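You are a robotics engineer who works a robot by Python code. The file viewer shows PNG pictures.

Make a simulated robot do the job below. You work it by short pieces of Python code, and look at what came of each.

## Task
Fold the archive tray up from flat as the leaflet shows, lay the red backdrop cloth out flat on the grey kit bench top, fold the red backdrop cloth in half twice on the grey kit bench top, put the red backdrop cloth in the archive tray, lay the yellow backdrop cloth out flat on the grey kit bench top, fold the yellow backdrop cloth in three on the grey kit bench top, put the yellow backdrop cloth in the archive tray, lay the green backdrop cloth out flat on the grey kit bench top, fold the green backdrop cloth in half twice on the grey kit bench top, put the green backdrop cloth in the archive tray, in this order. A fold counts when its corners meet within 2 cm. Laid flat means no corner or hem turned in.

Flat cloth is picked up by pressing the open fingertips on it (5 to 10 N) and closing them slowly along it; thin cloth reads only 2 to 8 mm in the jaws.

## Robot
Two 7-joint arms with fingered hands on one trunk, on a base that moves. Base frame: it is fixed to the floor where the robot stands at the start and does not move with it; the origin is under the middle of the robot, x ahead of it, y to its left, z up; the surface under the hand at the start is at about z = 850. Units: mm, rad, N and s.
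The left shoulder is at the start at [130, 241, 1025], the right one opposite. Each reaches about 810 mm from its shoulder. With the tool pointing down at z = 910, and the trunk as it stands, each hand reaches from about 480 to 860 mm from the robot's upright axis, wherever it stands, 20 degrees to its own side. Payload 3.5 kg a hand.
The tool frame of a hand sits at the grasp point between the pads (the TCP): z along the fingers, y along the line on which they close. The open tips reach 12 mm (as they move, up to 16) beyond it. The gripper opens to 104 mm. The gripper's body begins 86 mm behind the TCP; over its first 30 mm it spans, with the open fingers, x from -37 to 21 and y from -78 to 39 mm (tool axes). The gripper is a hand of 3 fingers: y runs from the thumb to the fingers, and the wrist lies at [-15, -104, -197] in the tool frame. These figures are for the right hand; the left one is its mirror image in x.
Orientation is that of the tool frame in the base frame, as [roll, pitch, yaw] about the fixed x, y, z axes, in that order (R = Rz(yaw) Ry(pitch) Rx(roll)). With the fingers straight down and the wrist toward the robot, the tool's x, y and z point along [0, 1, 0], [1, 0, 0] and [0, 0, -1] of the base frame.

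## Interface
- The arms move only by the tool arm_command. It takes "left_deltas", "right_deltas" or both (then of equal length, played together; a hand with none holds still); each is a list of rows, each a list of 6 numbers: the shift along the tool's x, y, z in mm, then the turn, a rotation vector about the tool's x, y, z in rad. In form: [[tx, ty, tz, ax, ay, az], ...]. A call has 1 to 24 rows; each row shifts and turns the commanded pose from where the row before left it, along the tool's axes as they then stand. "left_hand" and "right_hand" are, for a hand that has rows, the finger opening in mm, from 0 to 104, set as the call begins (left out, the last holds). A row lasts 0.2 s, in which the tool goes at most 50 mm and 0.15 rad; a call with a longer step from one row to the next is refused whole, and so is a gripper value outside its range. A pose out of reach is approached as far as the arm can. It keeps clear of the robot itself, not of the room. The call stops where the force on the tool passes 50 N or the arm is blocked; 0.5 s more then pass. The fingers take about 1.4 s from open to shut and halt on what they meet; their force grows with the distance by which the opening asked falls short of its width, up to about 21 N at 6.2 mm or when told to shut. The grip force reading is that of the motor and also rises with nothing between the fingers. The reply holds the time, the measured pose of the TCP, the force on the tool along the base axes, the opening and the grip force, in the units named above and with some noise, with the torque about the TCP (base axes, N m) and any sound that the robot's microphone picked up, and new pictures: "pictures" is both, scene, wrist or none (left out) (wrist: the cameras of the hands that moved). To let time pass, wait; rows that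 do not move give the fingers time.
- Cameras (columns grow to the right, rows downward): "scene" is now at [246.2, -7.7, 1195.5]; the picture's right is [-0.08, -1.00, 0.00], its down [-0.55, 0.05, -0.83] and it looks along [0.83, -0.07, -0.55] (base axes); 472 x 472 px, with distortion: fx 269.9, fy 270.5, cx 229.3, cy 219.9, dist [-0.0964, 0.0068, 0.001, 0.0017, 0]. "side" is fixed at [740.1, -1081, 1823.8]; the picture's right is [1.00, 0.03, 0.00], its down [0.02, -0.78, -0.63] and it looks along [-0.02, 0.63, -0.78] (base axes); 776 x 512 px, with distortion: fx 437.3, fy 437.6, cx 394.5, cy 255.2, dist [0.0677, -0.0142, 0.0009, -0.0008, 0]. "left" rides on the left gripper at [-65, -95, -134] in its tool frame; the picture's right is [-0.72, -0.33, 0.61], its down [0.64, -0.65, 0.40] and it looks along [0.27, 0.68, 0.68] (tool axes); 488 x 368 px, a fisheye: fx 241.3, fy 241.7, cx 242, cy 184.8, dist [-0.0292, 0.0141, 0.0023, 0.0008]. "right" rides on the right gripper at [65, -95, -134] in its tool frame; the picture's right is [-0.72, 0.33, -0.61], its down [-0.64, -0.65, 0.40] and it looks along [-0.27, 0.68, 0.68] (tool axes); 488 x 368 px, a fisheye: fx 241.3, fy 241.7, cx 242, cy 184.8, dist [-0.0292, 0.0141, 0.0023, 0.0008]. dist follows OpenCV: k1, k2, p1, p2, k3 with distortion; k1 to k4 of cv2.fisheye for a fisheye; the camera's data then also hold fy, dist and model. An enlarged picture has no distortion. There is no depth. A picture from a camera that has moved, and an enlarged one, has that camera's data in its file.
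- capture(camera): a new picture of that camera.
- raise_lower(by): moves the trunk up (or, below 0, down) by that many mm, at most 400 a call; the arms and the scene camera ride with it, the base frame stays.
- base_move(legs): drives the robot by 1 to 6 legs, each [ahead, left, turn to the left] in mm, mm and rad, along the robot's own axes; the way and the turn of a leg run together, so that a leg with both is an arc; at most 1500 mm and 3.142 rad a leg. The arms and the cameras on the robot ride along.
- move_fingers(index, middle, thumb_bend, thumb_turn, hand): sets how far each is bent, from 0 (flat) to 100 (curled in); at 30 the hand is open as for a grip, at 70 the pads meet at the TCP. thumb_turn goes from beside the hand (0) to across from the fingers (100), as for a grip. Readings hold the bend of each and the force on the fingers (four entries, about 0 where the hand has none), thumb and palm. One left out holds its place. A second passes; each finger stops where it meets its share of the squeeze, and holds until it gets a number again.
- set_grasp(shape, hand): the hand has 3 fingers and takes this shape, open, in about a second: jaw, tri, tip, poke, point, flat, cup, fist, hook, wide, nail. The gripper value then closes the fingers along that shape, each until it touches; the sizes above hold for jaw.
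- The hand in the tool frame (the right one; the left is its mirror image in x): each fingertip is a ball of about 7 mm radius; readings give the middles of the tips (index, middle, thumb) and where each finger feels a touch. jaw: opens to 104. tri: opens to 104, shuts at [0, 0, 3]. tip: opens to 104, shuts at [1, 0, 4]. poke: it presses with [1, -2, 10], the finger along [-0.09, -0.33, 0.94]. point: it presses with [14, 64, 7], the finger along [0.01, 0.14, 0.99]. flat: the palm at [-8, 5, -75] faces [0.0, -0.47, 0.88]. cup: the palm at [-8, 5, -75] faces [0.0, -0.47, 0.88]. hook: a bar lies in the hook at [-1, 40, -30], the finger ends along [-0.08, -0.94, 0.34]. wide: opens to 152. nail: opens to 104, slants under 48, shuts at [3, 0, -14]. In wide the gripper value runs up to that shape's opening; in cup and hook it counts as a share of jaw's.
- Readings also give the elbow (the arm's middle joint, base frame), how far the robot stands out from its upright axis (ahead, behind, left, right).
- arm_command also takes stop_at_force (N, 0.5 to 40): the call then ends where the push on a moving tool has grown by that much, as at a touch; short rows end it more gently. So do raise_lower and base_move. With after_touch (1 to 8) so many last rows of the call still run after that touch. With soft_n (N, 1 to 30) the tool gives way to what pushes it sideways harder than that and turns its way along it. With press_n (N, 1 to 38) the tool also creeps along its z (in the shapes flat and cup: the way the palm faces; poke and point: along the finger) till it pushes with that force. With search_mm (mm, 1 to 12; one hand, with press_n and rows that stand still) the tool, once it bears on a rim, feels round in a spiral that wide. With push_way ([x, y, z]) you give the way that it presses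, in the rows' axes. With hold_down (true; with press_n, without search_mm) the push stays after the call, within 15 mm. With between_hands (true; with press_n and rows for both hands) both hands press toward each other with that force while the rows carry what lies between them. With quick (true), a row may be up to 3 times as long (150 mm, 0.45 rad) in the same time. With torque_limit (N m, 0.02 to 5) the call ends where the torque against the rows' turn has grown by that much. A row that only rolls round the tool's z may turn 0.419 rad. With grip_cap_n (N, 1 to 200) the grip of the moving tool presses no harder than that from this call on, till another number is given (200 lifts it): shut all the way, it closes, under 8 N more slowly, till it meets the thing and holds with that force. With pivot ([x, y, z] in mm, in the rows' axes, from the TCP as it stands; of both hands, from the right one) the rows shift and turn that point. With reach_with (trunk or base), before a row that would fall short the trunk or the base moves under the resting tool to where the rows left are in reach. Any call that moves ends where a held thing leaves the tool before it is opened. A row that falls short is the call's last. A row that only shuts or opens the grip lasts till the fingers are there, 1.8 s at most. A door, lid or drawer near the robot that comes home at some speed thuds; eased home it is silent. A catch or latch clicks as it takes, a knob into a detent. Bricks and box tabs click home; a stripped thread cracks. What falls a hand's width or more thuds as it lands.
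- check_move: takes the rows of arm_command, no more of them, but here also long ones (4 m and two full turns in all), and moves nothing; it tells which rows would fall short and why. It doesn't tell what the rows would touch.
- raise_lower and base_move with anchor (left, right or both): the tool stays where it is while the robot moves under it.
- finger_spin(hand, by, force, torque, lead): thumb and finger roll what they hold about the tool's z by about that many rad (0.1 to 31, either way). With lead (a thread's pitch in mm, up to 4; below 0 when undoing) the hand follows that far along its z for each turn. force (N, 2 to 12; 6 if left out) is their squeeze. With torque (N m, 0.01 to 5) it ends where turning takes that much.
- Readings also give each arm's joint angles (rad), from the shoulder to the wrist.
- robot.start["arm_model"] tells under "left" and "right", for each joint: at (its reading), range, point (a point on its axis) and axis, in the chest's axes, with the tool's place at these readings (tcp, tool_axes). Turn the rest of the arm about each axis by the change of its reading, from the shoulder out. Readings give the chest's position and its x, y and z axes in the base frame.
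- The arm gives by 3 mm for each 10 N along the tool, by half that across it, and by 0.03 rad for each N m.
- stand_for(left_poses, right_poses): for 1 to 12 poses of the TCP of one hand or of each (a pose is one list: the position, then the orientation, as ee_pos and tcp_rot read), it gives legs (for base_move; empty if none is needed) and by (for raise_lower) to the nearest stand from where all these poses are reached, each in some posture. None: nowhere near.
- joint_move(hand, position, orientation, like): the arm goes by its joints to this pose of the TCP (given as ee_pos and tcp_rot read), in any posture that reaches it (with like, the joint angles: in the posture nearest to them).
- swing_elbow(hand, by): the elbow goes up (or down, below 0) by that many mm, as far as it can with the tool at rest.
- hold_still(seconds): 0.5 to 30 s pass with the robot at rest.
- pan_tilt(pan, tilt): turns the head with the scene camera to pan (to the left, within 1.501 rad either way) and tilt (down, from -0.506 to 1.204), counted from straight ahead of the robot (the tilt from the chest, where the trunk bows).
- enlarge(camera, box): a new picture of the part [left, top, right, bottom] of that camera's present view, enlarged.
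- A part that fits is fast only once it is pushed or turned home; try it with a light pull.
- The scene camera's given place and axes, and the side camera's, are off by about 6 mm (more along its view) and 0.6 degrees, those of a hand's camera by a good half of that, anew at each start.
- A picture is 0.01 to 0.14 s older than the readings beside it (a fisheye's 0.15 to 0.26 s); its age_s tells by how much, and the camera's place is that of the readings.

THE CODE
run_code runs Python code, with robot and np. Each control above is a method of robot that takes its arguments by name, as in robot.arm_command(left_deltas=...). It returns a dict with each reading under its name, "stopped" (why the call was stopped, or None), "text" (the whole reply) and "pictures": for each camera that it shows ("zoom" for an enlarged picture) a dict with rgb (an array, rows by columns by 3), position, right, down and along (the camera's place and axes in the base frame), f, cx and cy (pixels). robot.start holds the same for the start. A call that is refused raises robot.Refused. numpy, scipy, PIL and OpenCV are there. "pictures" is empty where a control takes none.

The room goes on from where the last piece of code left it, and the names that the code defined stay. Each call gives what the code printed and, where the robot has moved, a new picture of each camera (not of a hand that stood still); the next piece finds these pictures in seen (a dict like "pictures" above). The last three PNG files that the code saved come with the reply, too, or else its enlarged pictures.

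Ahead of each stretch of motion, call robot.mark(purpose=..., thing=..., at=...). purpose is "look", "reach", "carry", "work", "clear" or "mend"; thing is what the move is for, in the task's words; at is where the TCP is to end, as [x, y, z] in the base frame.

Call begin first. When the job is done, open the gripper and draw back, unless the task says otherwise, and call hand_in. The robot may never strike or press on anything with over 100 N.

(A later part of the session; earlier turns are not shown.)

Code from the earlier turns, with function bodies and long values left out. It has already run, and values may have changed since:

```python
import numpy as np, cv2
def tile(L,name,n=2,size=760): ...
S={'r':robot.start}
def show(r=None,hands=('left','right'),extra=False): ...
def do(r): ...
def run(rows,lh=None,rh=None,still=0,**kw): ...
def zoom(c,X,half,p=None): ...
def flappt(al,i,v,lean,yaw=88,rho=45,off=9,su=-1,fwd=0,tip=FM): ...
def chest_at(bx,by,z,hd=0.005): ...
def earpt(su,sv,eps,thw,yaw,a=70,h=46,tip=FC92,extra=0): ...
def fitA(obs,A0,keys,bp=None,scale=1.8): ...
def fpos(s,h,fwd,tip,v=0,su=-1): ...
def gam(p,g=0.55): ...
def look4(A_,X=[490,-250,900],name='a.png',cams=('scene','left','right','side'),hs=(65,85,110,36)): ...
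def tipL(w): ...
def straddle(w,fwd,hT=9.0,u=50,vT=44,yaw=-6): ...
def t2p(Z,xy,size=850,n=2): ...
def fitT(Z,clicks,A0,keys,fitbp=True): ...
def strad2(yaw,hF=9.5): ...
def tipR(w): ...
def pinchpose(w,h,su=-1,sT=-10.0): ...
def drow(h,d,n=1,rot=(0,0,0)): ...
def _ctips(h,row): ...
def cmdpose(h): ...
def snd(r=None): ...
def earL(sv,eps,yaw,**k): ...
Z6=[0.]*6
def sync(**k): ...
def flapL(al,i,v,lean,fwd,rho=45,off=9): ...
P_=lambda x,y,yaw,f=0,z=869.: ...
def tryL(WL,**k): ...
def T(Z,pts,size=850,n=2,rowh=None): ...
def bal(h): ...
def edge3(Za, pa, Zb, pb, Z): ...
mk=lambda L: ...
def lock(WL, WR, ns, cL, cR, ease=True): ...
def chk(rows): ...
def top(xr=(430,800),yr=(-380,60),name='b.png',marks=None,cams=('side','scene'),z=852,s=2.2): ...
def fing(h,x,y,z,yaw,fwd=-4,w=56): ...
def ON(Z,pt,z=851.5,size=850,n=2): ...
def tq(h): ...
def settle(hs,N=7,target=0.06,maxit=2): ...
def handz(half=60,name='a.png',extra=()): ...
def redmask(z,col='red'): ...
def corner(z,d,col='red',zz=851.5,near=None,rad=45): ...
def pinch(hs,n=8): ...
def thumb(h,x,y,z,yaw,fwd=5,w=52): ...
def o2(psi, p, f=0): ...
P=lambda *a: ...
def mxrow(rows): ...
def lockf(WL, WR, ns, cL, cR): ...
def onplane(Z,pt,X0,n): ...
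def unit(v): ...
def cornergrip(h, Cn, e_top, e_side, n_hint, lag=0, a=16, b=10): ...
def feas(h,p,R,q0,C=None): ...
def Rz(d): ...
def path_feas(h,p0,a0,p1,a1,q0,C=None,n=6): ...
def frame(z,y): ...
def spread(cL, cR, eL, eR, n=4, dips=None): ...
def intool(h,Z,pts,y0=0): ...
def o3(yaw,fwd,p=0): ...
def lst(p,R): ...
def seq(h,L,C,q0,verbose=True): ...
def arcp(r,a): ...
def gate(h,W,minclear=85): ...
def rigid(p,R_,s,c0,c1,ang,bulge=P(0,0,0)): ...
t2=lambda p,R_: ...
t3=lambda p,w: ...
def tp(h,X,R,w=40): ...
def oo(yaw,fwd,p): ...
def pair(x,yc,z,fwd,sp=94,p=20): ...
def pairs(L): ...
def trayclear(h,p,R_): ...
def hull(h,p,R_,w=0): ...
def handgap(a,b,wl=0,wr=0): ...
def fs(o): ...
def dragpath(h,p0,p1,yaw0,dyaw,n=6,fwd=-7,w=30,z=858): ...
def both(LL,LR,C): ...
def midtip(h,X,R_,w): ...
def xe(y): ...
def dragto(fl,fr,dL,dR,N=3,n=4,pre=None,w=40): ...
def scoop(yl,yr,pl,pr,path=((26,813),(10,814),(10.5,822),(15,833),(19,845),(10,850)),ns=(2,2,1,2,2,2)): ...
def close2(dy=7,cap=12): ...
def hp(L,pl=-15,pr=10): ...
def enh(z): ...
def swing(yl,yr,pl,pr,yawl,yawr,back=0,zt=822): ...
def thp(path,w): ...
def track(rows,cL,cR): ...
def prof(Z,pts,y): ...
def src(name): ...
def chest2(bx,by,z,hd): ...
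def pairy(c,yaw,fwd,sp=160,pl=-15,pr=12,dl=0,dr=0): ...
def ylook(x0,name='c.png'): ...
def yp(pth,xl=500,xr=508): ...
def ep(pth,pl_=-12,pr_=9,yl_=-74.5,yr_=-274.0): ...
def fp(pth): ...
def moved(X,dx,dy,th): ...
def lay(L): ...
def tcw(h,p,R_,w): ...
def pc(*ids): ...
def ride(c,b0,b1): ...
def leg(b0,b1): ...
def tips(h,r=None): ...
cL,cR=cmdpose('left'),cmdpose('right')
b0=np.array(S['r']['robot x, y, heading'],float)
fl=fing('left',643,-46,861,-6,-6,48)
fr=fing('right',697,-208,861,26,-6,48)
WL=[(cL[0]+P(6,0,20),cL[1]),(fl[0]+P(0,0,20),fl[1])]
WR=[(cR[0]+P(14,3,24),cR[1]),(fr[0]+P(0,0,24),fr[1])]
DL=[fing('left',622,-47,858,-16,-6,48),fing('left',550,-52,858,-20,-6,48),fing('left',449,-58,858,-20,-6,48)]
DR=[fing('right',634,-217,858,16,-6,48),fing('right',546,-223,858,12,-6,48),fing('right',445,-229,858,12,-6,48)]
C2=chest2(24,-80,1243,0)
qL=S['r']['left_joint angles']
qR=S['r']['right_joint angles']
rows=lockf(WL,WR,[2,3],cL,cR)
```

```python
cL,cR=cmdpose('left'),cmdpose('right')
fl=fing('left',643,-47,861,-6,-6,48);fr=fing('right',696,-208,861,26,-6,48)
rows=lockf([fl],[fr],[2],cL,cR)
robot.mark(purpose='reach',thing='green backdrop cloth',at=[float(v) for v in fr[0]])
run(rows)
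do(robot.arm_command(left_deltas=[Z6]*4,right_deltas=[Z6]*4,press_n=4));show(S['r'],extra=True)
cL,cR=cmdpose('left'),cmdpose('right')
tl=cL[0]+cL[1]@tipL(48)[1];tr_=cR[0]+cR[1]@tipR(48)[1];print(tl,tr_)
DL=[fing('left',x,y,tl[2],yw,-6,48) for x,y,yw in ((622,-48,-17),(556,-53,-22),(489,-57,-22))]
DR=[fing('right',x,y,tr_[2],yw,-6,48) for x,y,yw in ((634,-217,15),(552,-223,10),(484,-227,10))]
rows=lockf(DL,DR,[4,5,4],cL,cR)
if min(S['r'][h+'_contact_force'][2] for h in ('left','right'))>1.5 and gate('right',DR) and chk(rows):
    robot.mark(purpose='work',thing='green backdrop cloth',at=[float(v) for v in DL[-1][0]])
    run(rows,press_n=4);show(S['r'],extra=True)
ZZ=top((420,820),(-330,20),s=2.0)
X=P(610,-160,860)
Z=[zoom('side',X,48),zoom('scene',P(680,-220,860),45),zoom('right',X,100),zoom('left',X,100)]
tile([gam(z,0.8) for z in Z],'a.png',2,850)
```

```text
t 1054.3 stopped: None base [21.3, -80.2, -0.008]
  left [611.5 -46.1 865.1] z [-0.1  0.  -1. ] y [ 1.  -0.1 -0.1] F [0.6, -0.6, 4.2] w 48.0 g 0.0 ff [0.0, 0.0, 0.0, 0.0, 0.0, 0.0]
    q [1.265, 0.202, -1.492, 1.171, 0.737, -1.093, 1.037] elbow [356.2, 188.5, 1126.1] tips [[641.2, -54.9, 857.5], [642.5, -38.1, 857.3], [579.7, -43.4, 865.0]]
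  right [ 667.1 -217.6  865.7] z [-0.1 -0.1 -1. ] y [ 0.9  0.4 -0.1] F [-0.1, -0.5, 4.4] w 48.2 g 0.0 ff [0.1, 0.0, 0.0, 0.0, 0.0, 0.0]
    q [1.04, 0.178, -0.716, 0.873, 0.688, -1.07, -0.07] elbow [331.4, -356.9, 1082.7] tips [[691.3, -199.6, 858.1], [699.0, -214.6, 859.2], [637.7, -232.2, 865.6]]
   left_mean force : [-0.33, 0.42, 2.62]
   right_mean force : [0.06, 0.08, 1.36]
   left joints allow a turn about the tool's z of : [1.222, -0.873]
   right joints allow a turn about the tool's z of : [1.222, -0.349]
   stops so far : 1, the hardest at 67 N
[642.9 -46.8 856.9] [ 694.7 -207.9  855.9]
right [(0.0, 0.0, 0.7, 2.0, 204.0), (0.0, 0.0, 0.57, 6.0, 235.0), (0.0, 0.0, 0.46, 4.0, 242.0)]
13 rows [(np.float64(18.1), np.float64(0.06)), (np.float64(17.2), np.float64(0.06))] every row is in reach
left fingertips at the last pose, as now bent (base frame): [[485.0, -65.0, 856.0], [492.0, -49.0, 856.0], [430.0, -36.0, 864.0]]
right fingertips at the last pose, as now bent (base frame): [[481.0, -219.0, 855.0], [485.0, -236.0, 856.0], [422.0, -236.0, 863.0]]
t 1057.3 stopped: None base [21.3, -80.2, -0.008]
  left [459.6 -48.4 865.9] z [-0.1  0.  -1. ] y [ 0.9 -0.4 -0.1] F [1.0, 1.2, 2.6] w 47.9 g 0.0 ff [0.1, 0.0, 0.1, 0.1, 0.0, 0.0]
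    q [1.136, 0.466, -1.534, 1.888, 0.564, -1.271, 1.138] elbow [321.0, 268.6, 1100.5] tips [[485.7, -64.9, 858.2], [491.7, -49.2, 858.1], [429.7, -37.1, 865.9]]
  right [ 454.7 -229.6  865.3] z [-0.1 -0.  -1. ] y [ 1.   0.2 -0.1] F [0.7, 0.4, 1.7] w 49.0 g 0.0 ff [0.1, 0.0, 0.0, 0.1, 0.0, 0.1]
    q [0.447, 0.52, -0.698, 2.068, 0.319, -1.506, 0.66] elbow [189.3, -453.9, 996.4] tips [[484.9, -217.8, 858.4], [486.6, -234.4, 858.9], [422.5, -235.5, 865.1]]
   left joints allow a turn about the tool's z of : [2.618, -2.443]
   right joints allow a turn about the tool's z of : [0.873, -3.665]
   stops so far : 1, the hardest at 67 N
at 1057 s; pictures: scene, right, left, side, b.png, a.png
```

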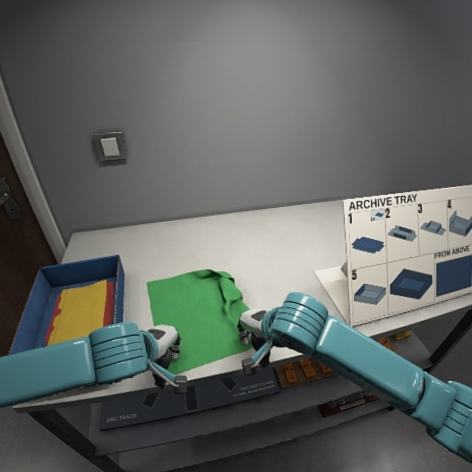

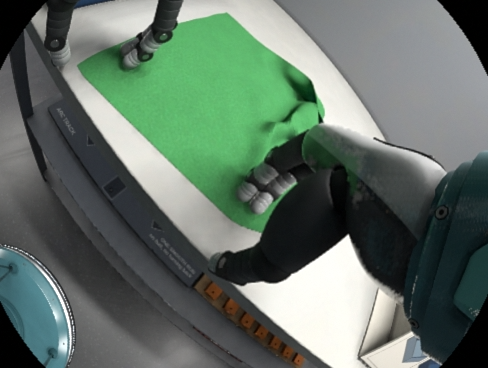

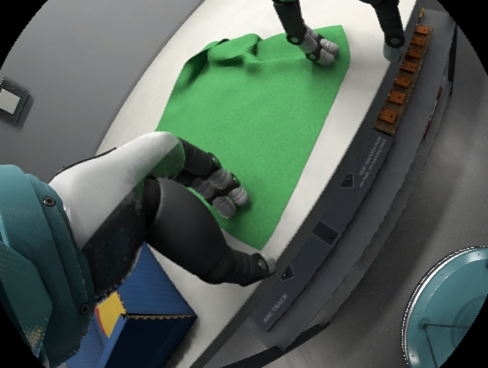

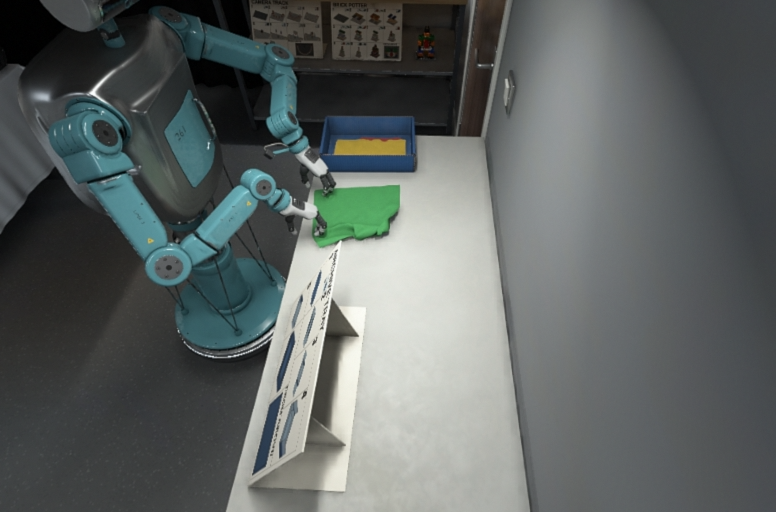

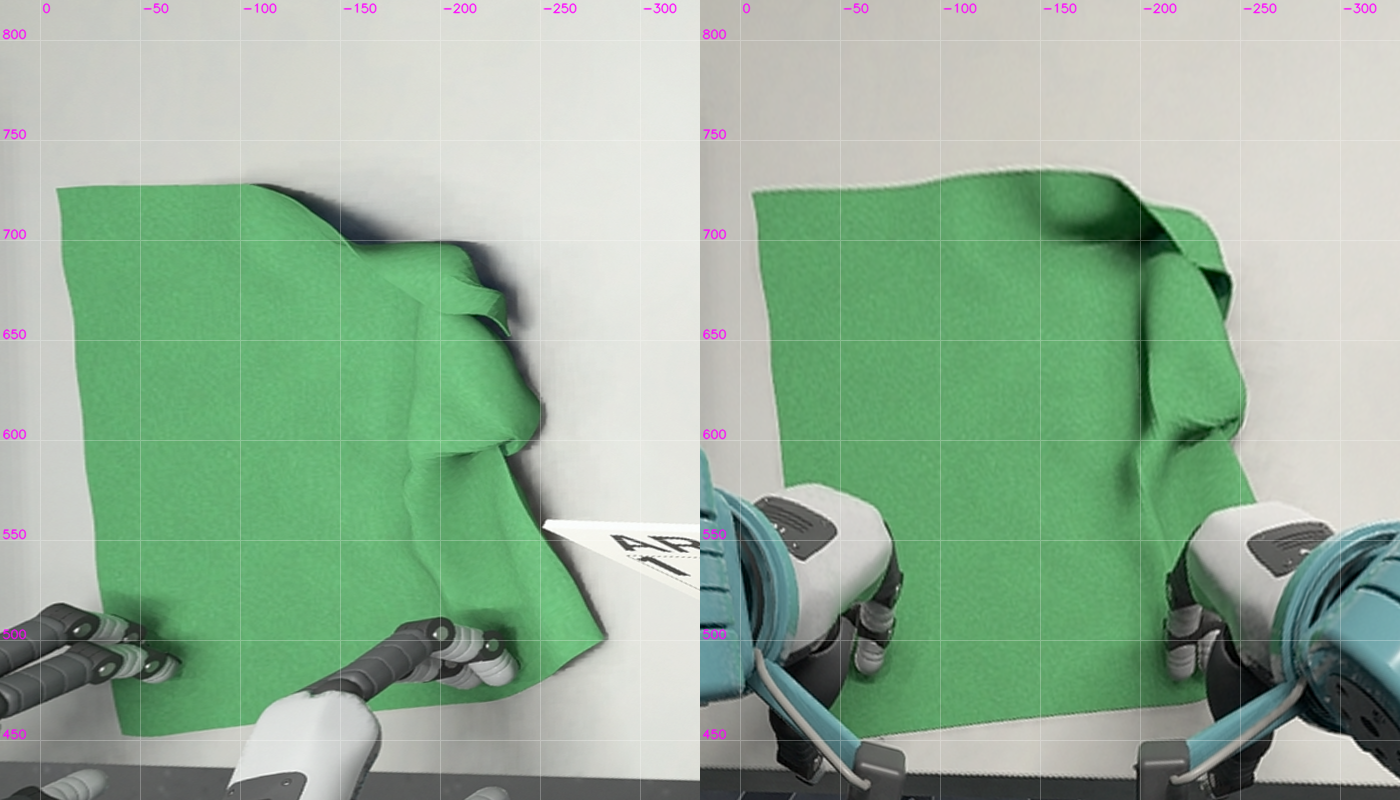

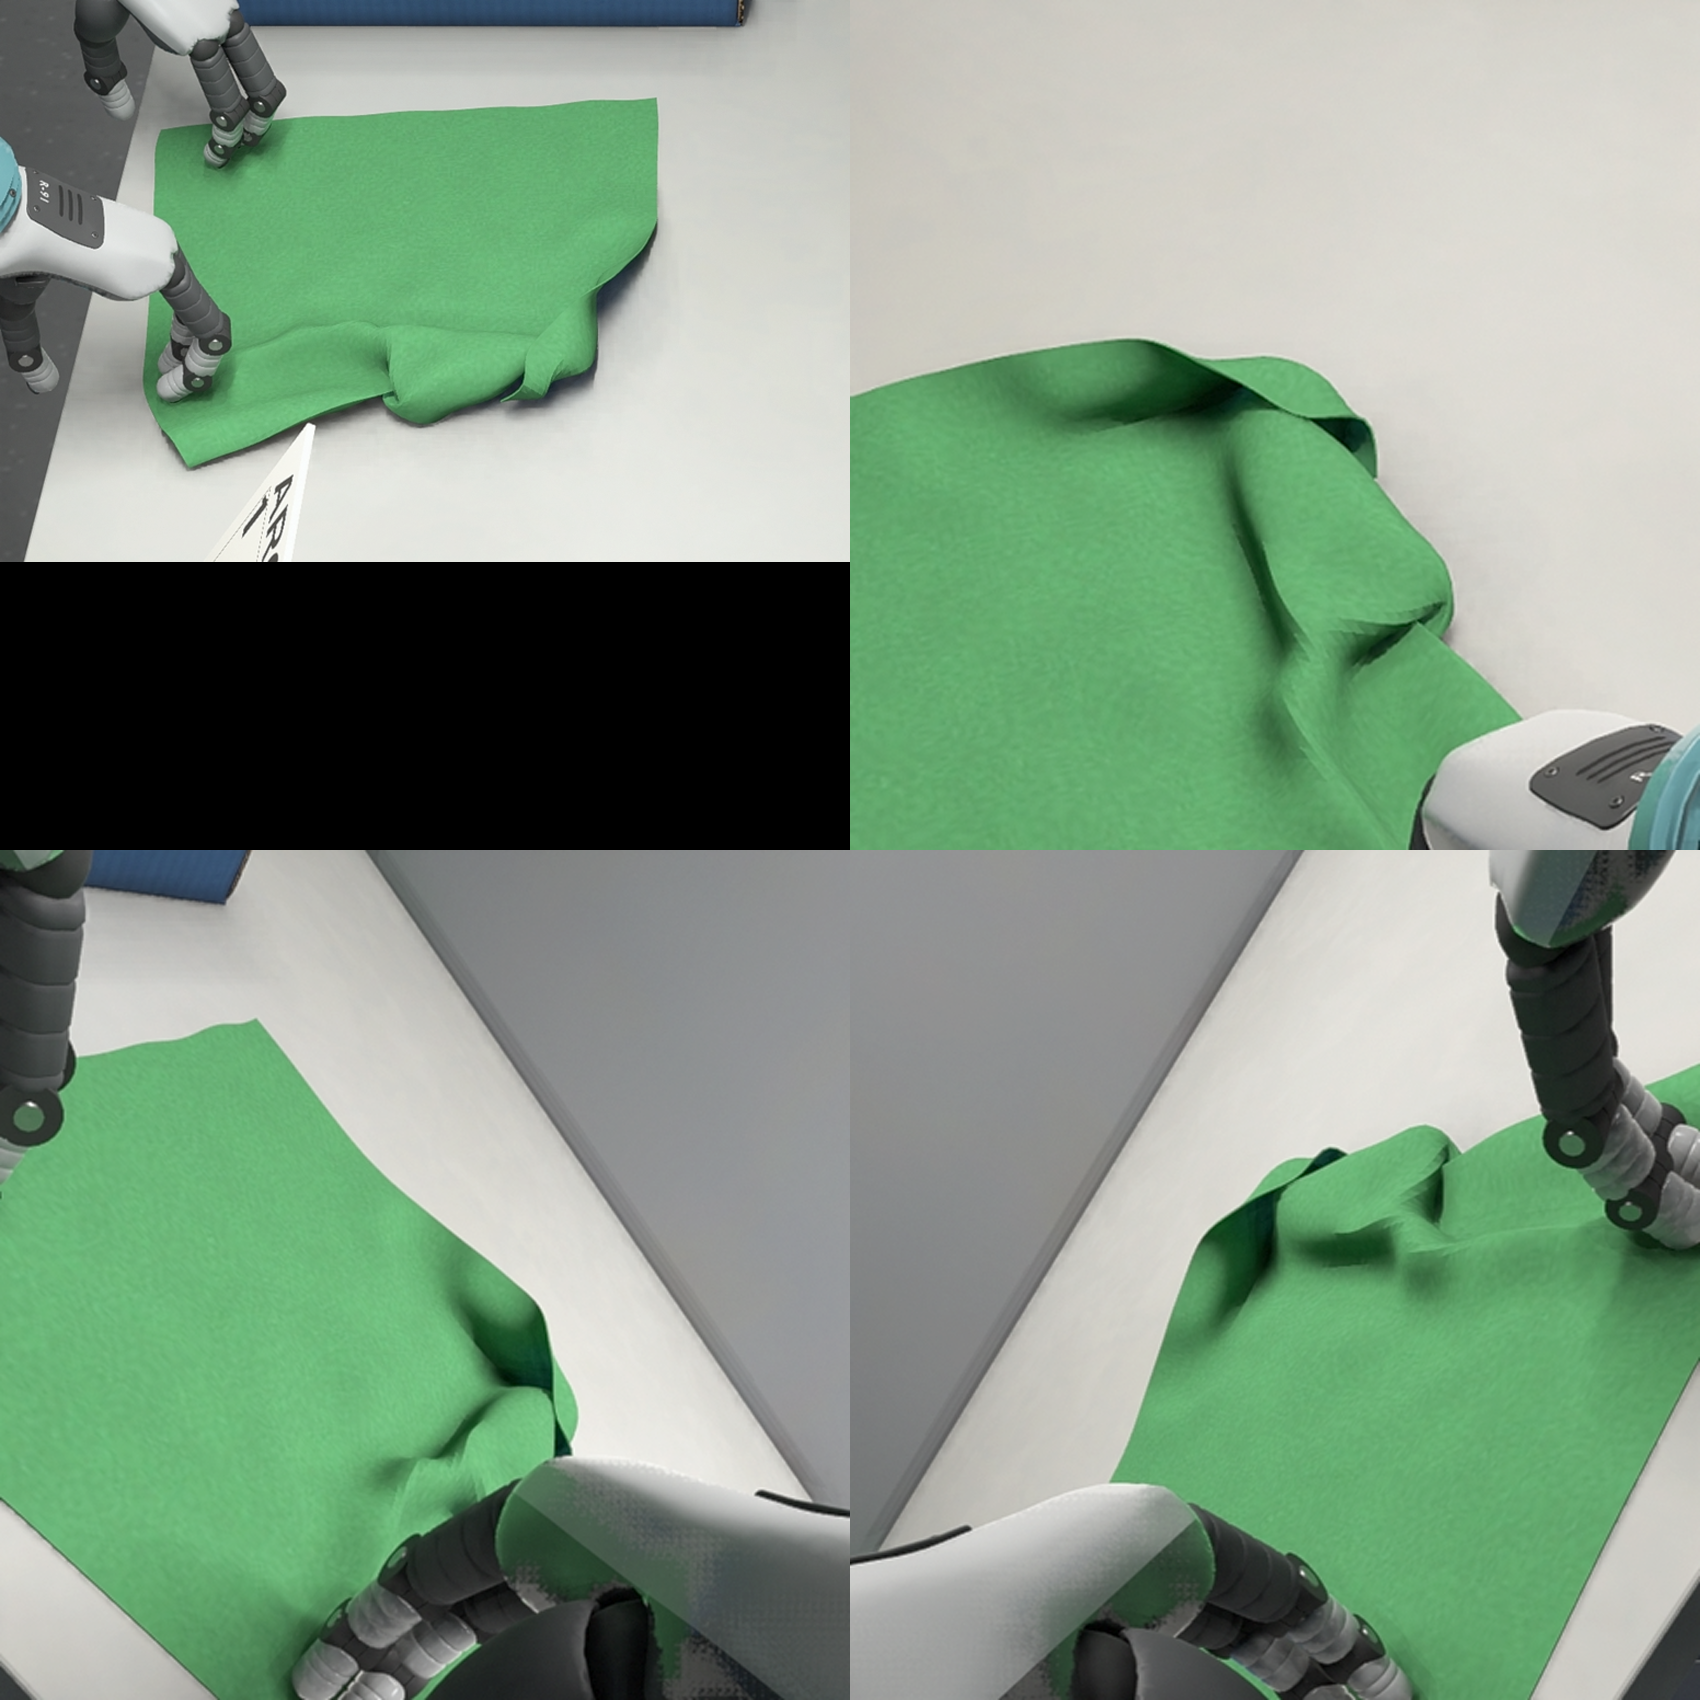

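```python
X=P(640,-225,862)
Z=[zoom('side',X,17),zoom('scene',X,24),zoom('right',X,42),zoom('left',X,36)]
tile([gam(z,0.75) for z in Z],'a.png',2,850)
Z2=[zoom('side',P(665,-225,865),9),zoom('side',P(595,-232,860),9)]
tile([gam(z,0.7) for z in Z2],'c.png',1,1400)
```

```text
at 1057 s; pictures: a.png, c.png
```

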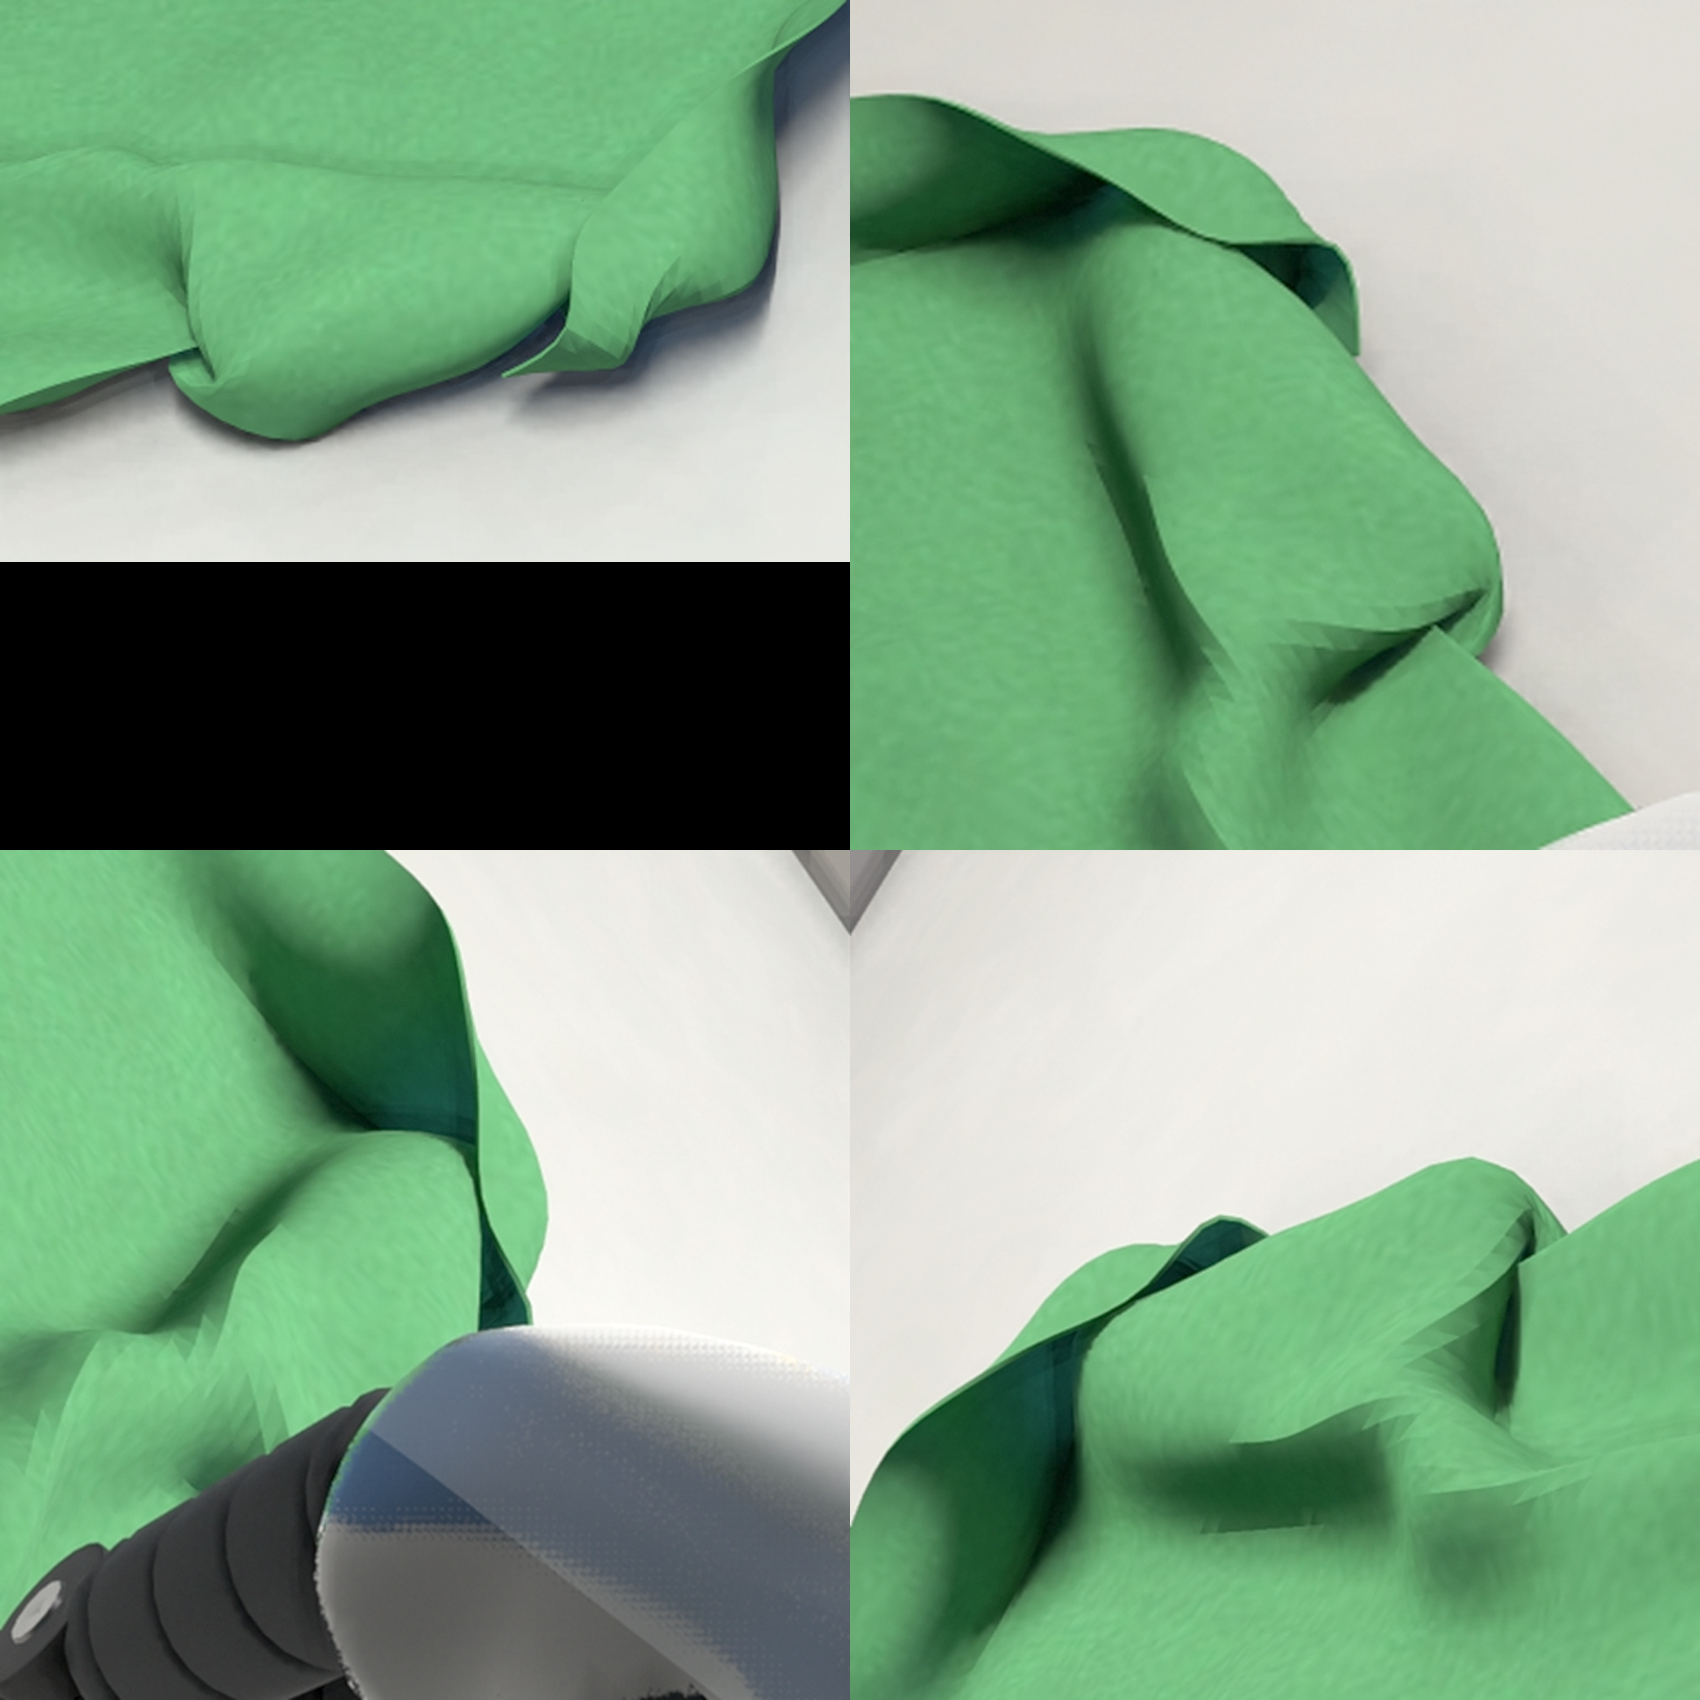

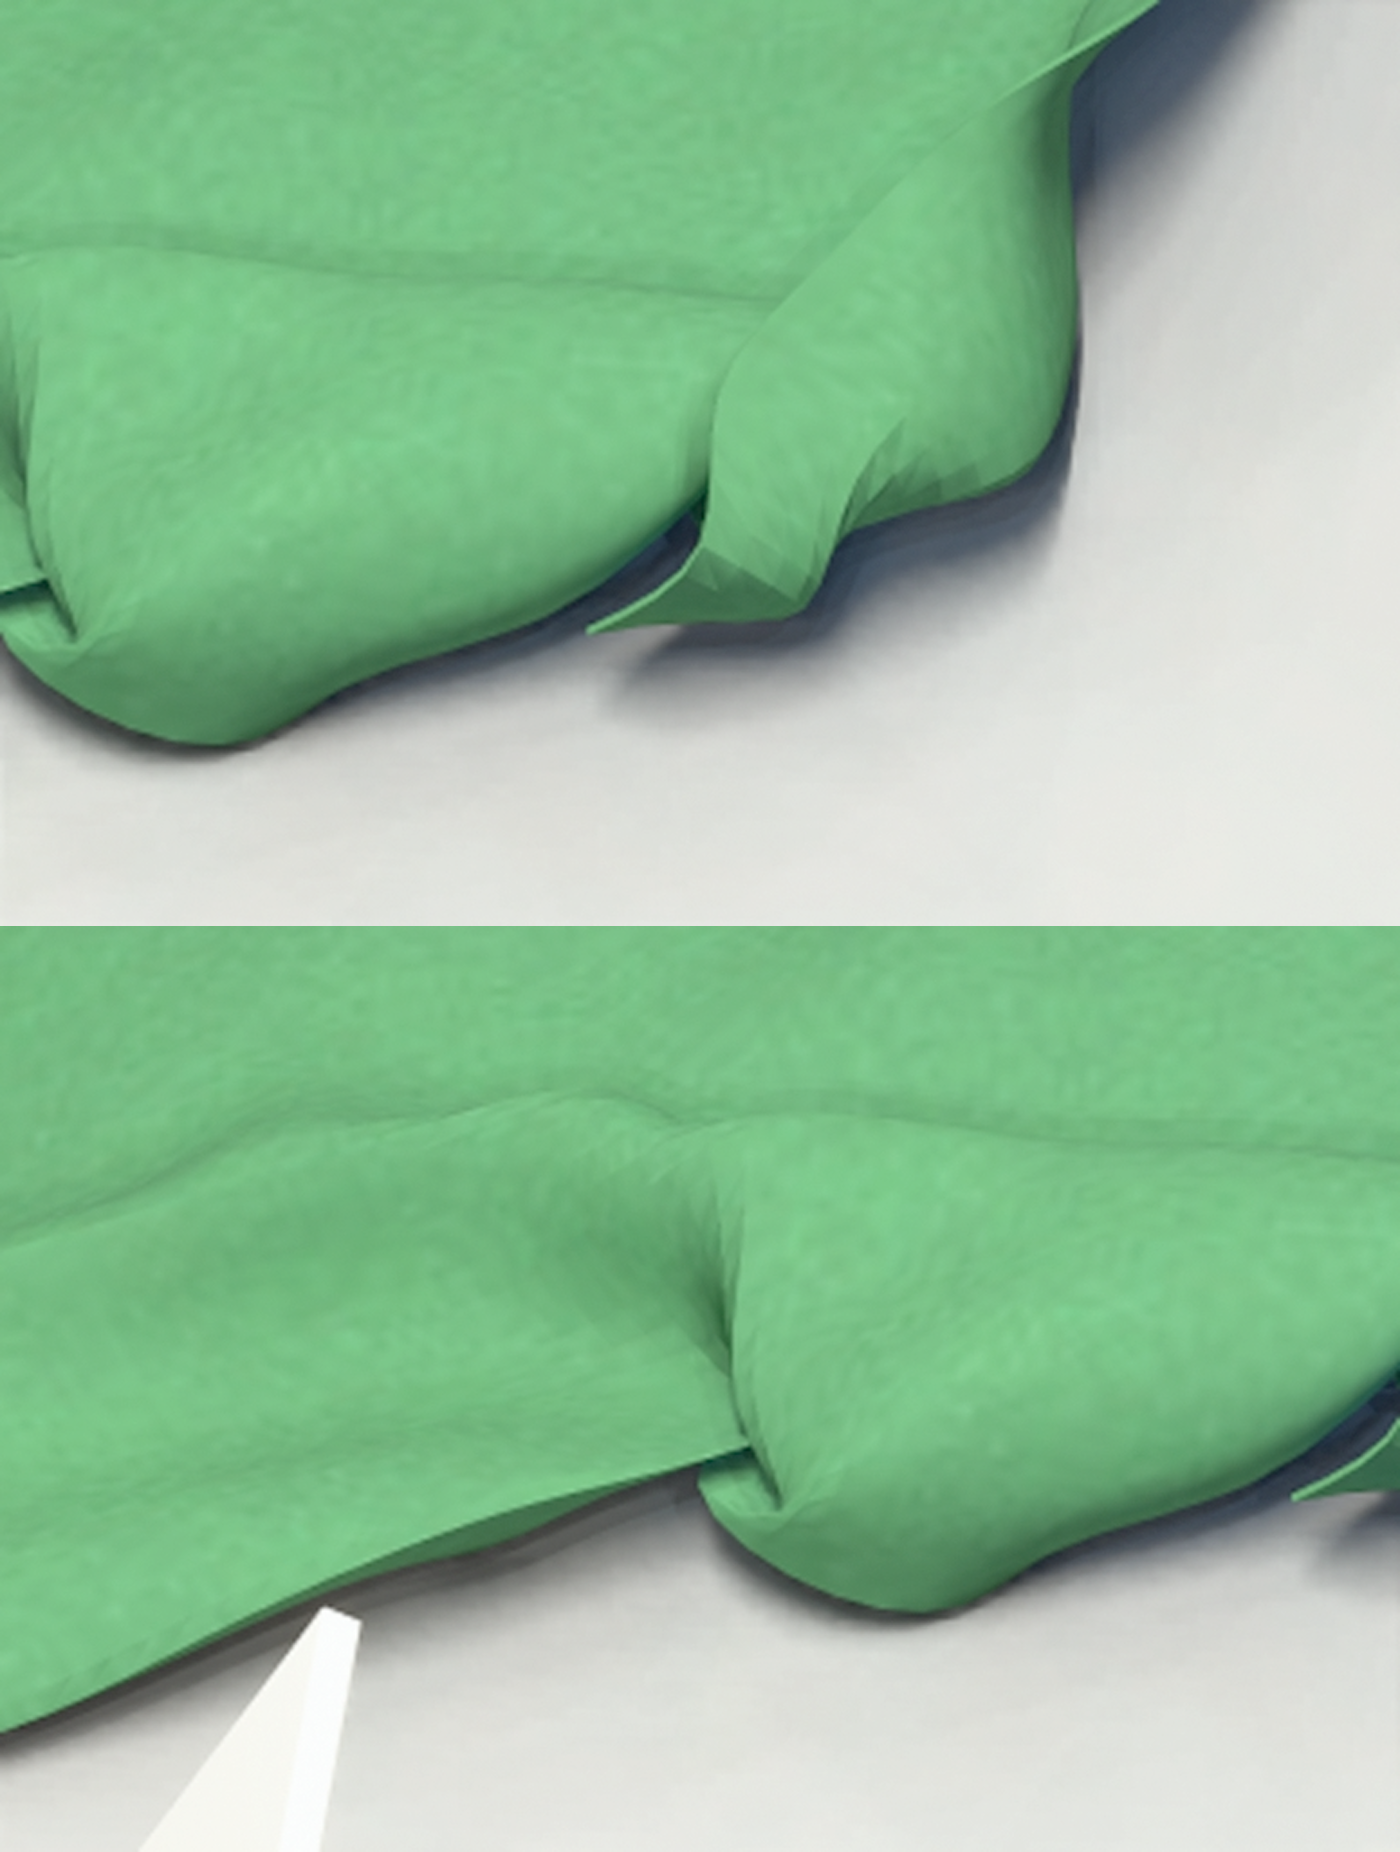

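```python
cL,cR=cmdpose('left'),cmdpose('right')
fr=fing('right',533,-246,862,24,-6,48)
WR=[(cR[0]+P(8,-3,20),cR[1]),(fr[0]+P(-3,1,20),fr[1]),fr]
rows=lockf(None,WR,[2,2,2],None,cR)
if gate('right',WR) and chk(rows):
    robot.mark(purpose='reach',thing='green backdrop cloth',at=[float(v) for v in fr[0]])
    run(rows)
    do(robot.arm_command(left_deltas=[Z6]*7,right_deltas=[Z6]*7,press_n=5));show(S['r'],extra=True)
    cL,cR=cmdpose('left'),cmdpose('right')
    tl=cL[0]+cL[1]@tipL(48)[1];tr_=cR[0]+cR[1]@tipR(48)[1];print(tl,tr_)
    DL=[fing('left',x,y,tl[2],yw,-6,48) for x,y,yw in ((482,-56,-24),(462,-55,-26))]
    DR=[fing('right',x,y,tr_[2],yw,-6,48) for x,y,yw in ((494,-252,14),(462,-254,8))]
    rows=lockf(DL,DR,[5,4],cL,cR)
    if min(S['r'][h+'_contact_force'][2] for h in ('left','right'))>2.5 and gate('right',DR) and chk(rows):
        robot.mark(purpose='work',thing='green backdrop cloth',at=[float(v) for v in DR[-1][0]])
        run(rows,press_n=5);show(S['r'],extra=True)
ZZ=top((380,780),(-330,20),s=2.0)
X=P(440,-160,850)
Z=[zoom('side',P(560,-160,860),48),zoom('scene',X,90),zoom('right',P(430,-230,850),100),zoom('left',P(430,-130,850),130)]
tile([gam(z,0.8) for z in Z],'a.png',2,850)
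```

```text
right [(0.0, 0.0, 0.44, 4.0, 240.0), (0.0, 0.0, 0.61, 6.0, 205.0), (0.0, 0.0, 0.66, 4.0, 201.0)]
6 rows [(np.float64(24.0), np.float64(0.122))] every row is in reach
right fingertips at the last pose, as now bent (base frame): [[530.0, -238.0, 862.0], [536.0, -253.0, 863.0], [475.0, -269.0, 869.0]]
t 1061.0 stopped: None base [21.3, -80.2, -0.008]
  left [459.8 -48.6 865.6] z [-0.1  0.  -1. ] y [ 0.9 -0.4 -0.1] F [1.3, 0.7, 4.3] w 47.9 g 0.0 ff [0.1, 0.0, 0.1, 0.0, 0.0, 0.0]
    q [1.134, 0.466, -1.534, 1.887, 0.562, -1.267, 1.136] elbow [323.2, 266.8, 1097.5] tips [[486.0, -65.1, 858.0], [491.9, -49.4, 857.8], [429.9, -37.3, 865.5]]
  right [ 503.7 -256.4  865.5] z [-0.1 -0.  -1. ] y [ 0.9  0.4 -0.1] F [0.8, 0.2, 5.8] w 48.2 g 0.1 ff [0.0, 0.0, 0.0, 0.0, 0.1, 0.0]
    q [0.562, 0.574, -0.654, 1.857, 0.585, -1.318, 0.304] elbow [215.7, -470.8, 1016.0] tips [[528.5, -237.6, 858.5], [536.5, -254.0, 858.7], [473.9, -270.0, 865.2]]
   left_mean force : [0.9, 0.37, 4.53]
   right_mean force : [0.23, 0.59, 3.55]
   left joints allow a turn about the tool's z of : [2.618, -2.443]
   right joints allow a turn about the tool's z of : [1.745, -2.269]
   stops so far : 1, the hardest at 67 N
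[489.1 -57.  856.9] [ 532.1 -247.3  855.2]
right [(0.0, 0.0, 0.48, 4.0, 213.0), (0.0, 0.0, 0.36, 4.0, 220.0)]
9 rows [(np.float64(6.3), np.float64(0.009)), (np.float64(8.2), np.float64(0.039))] every row is in reach
left fingertips at the last pose, as now bent (base frame): [[458.0, -63.0, 856.0], [465.0, -47.0, 856.0], [404.0, -30.0, 864.0]]
right fingertips at the last pose, as now bent (base frame): [[460.0, -245.0, 855.0], [463.0, -262.0, 855.0], [399.0, -260.0, 863.0]]
t 1063.3 stopped: None base [21.3, -80.2, -0.008]
  left [433.7 -44.4 865.4] z [-0.1  0.  -1. ] y [ 0.9 -0.4 -0.1] F [2.0, -1.0, 6.8] w 47.4 g 0.1 ff [0.0, 0.0, 0.0, 0.0, 0.0, 0.0]
    q [1.117, 0.511, -1.552, 1.984, 0.543, -1.267, 1.112] elbow [317.1, 279.6, 1097.1] tips [[457.8, -63.0, 858.2], [465.6, -47.7, 857.5], [404.8, -30.8, 865.4]]
  right [ 432.9 -256.3  865.6] z [-0.1 -0.  -1. ] y [ 1.   0.1 -0.1] F [0.9, -0.9, 2.7] w 48.1 g 0.0 ff [0.1, 0.0, 0.1, 0.0, 0.0, 0.1]
    q [0.351, 0.593, -0.634, 2.162, 0.316, -1.503, 0.677] elbow [165.4, -475.2, 995.3] tips [[461.9, -245.0, 858.5], [465.1, -261.4, 858.8], [400.5, -261.2, 865.4]]
   left joints allow a turn about the tool's z of : [3.491, -2.094]
   right joints allow a turn about the tool's z of : [1.047, -3.84]
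   stops so far : 1, the hardest at 67 N
at 1063 s; pictures: scene, right, left, side, b.png, a.png
```

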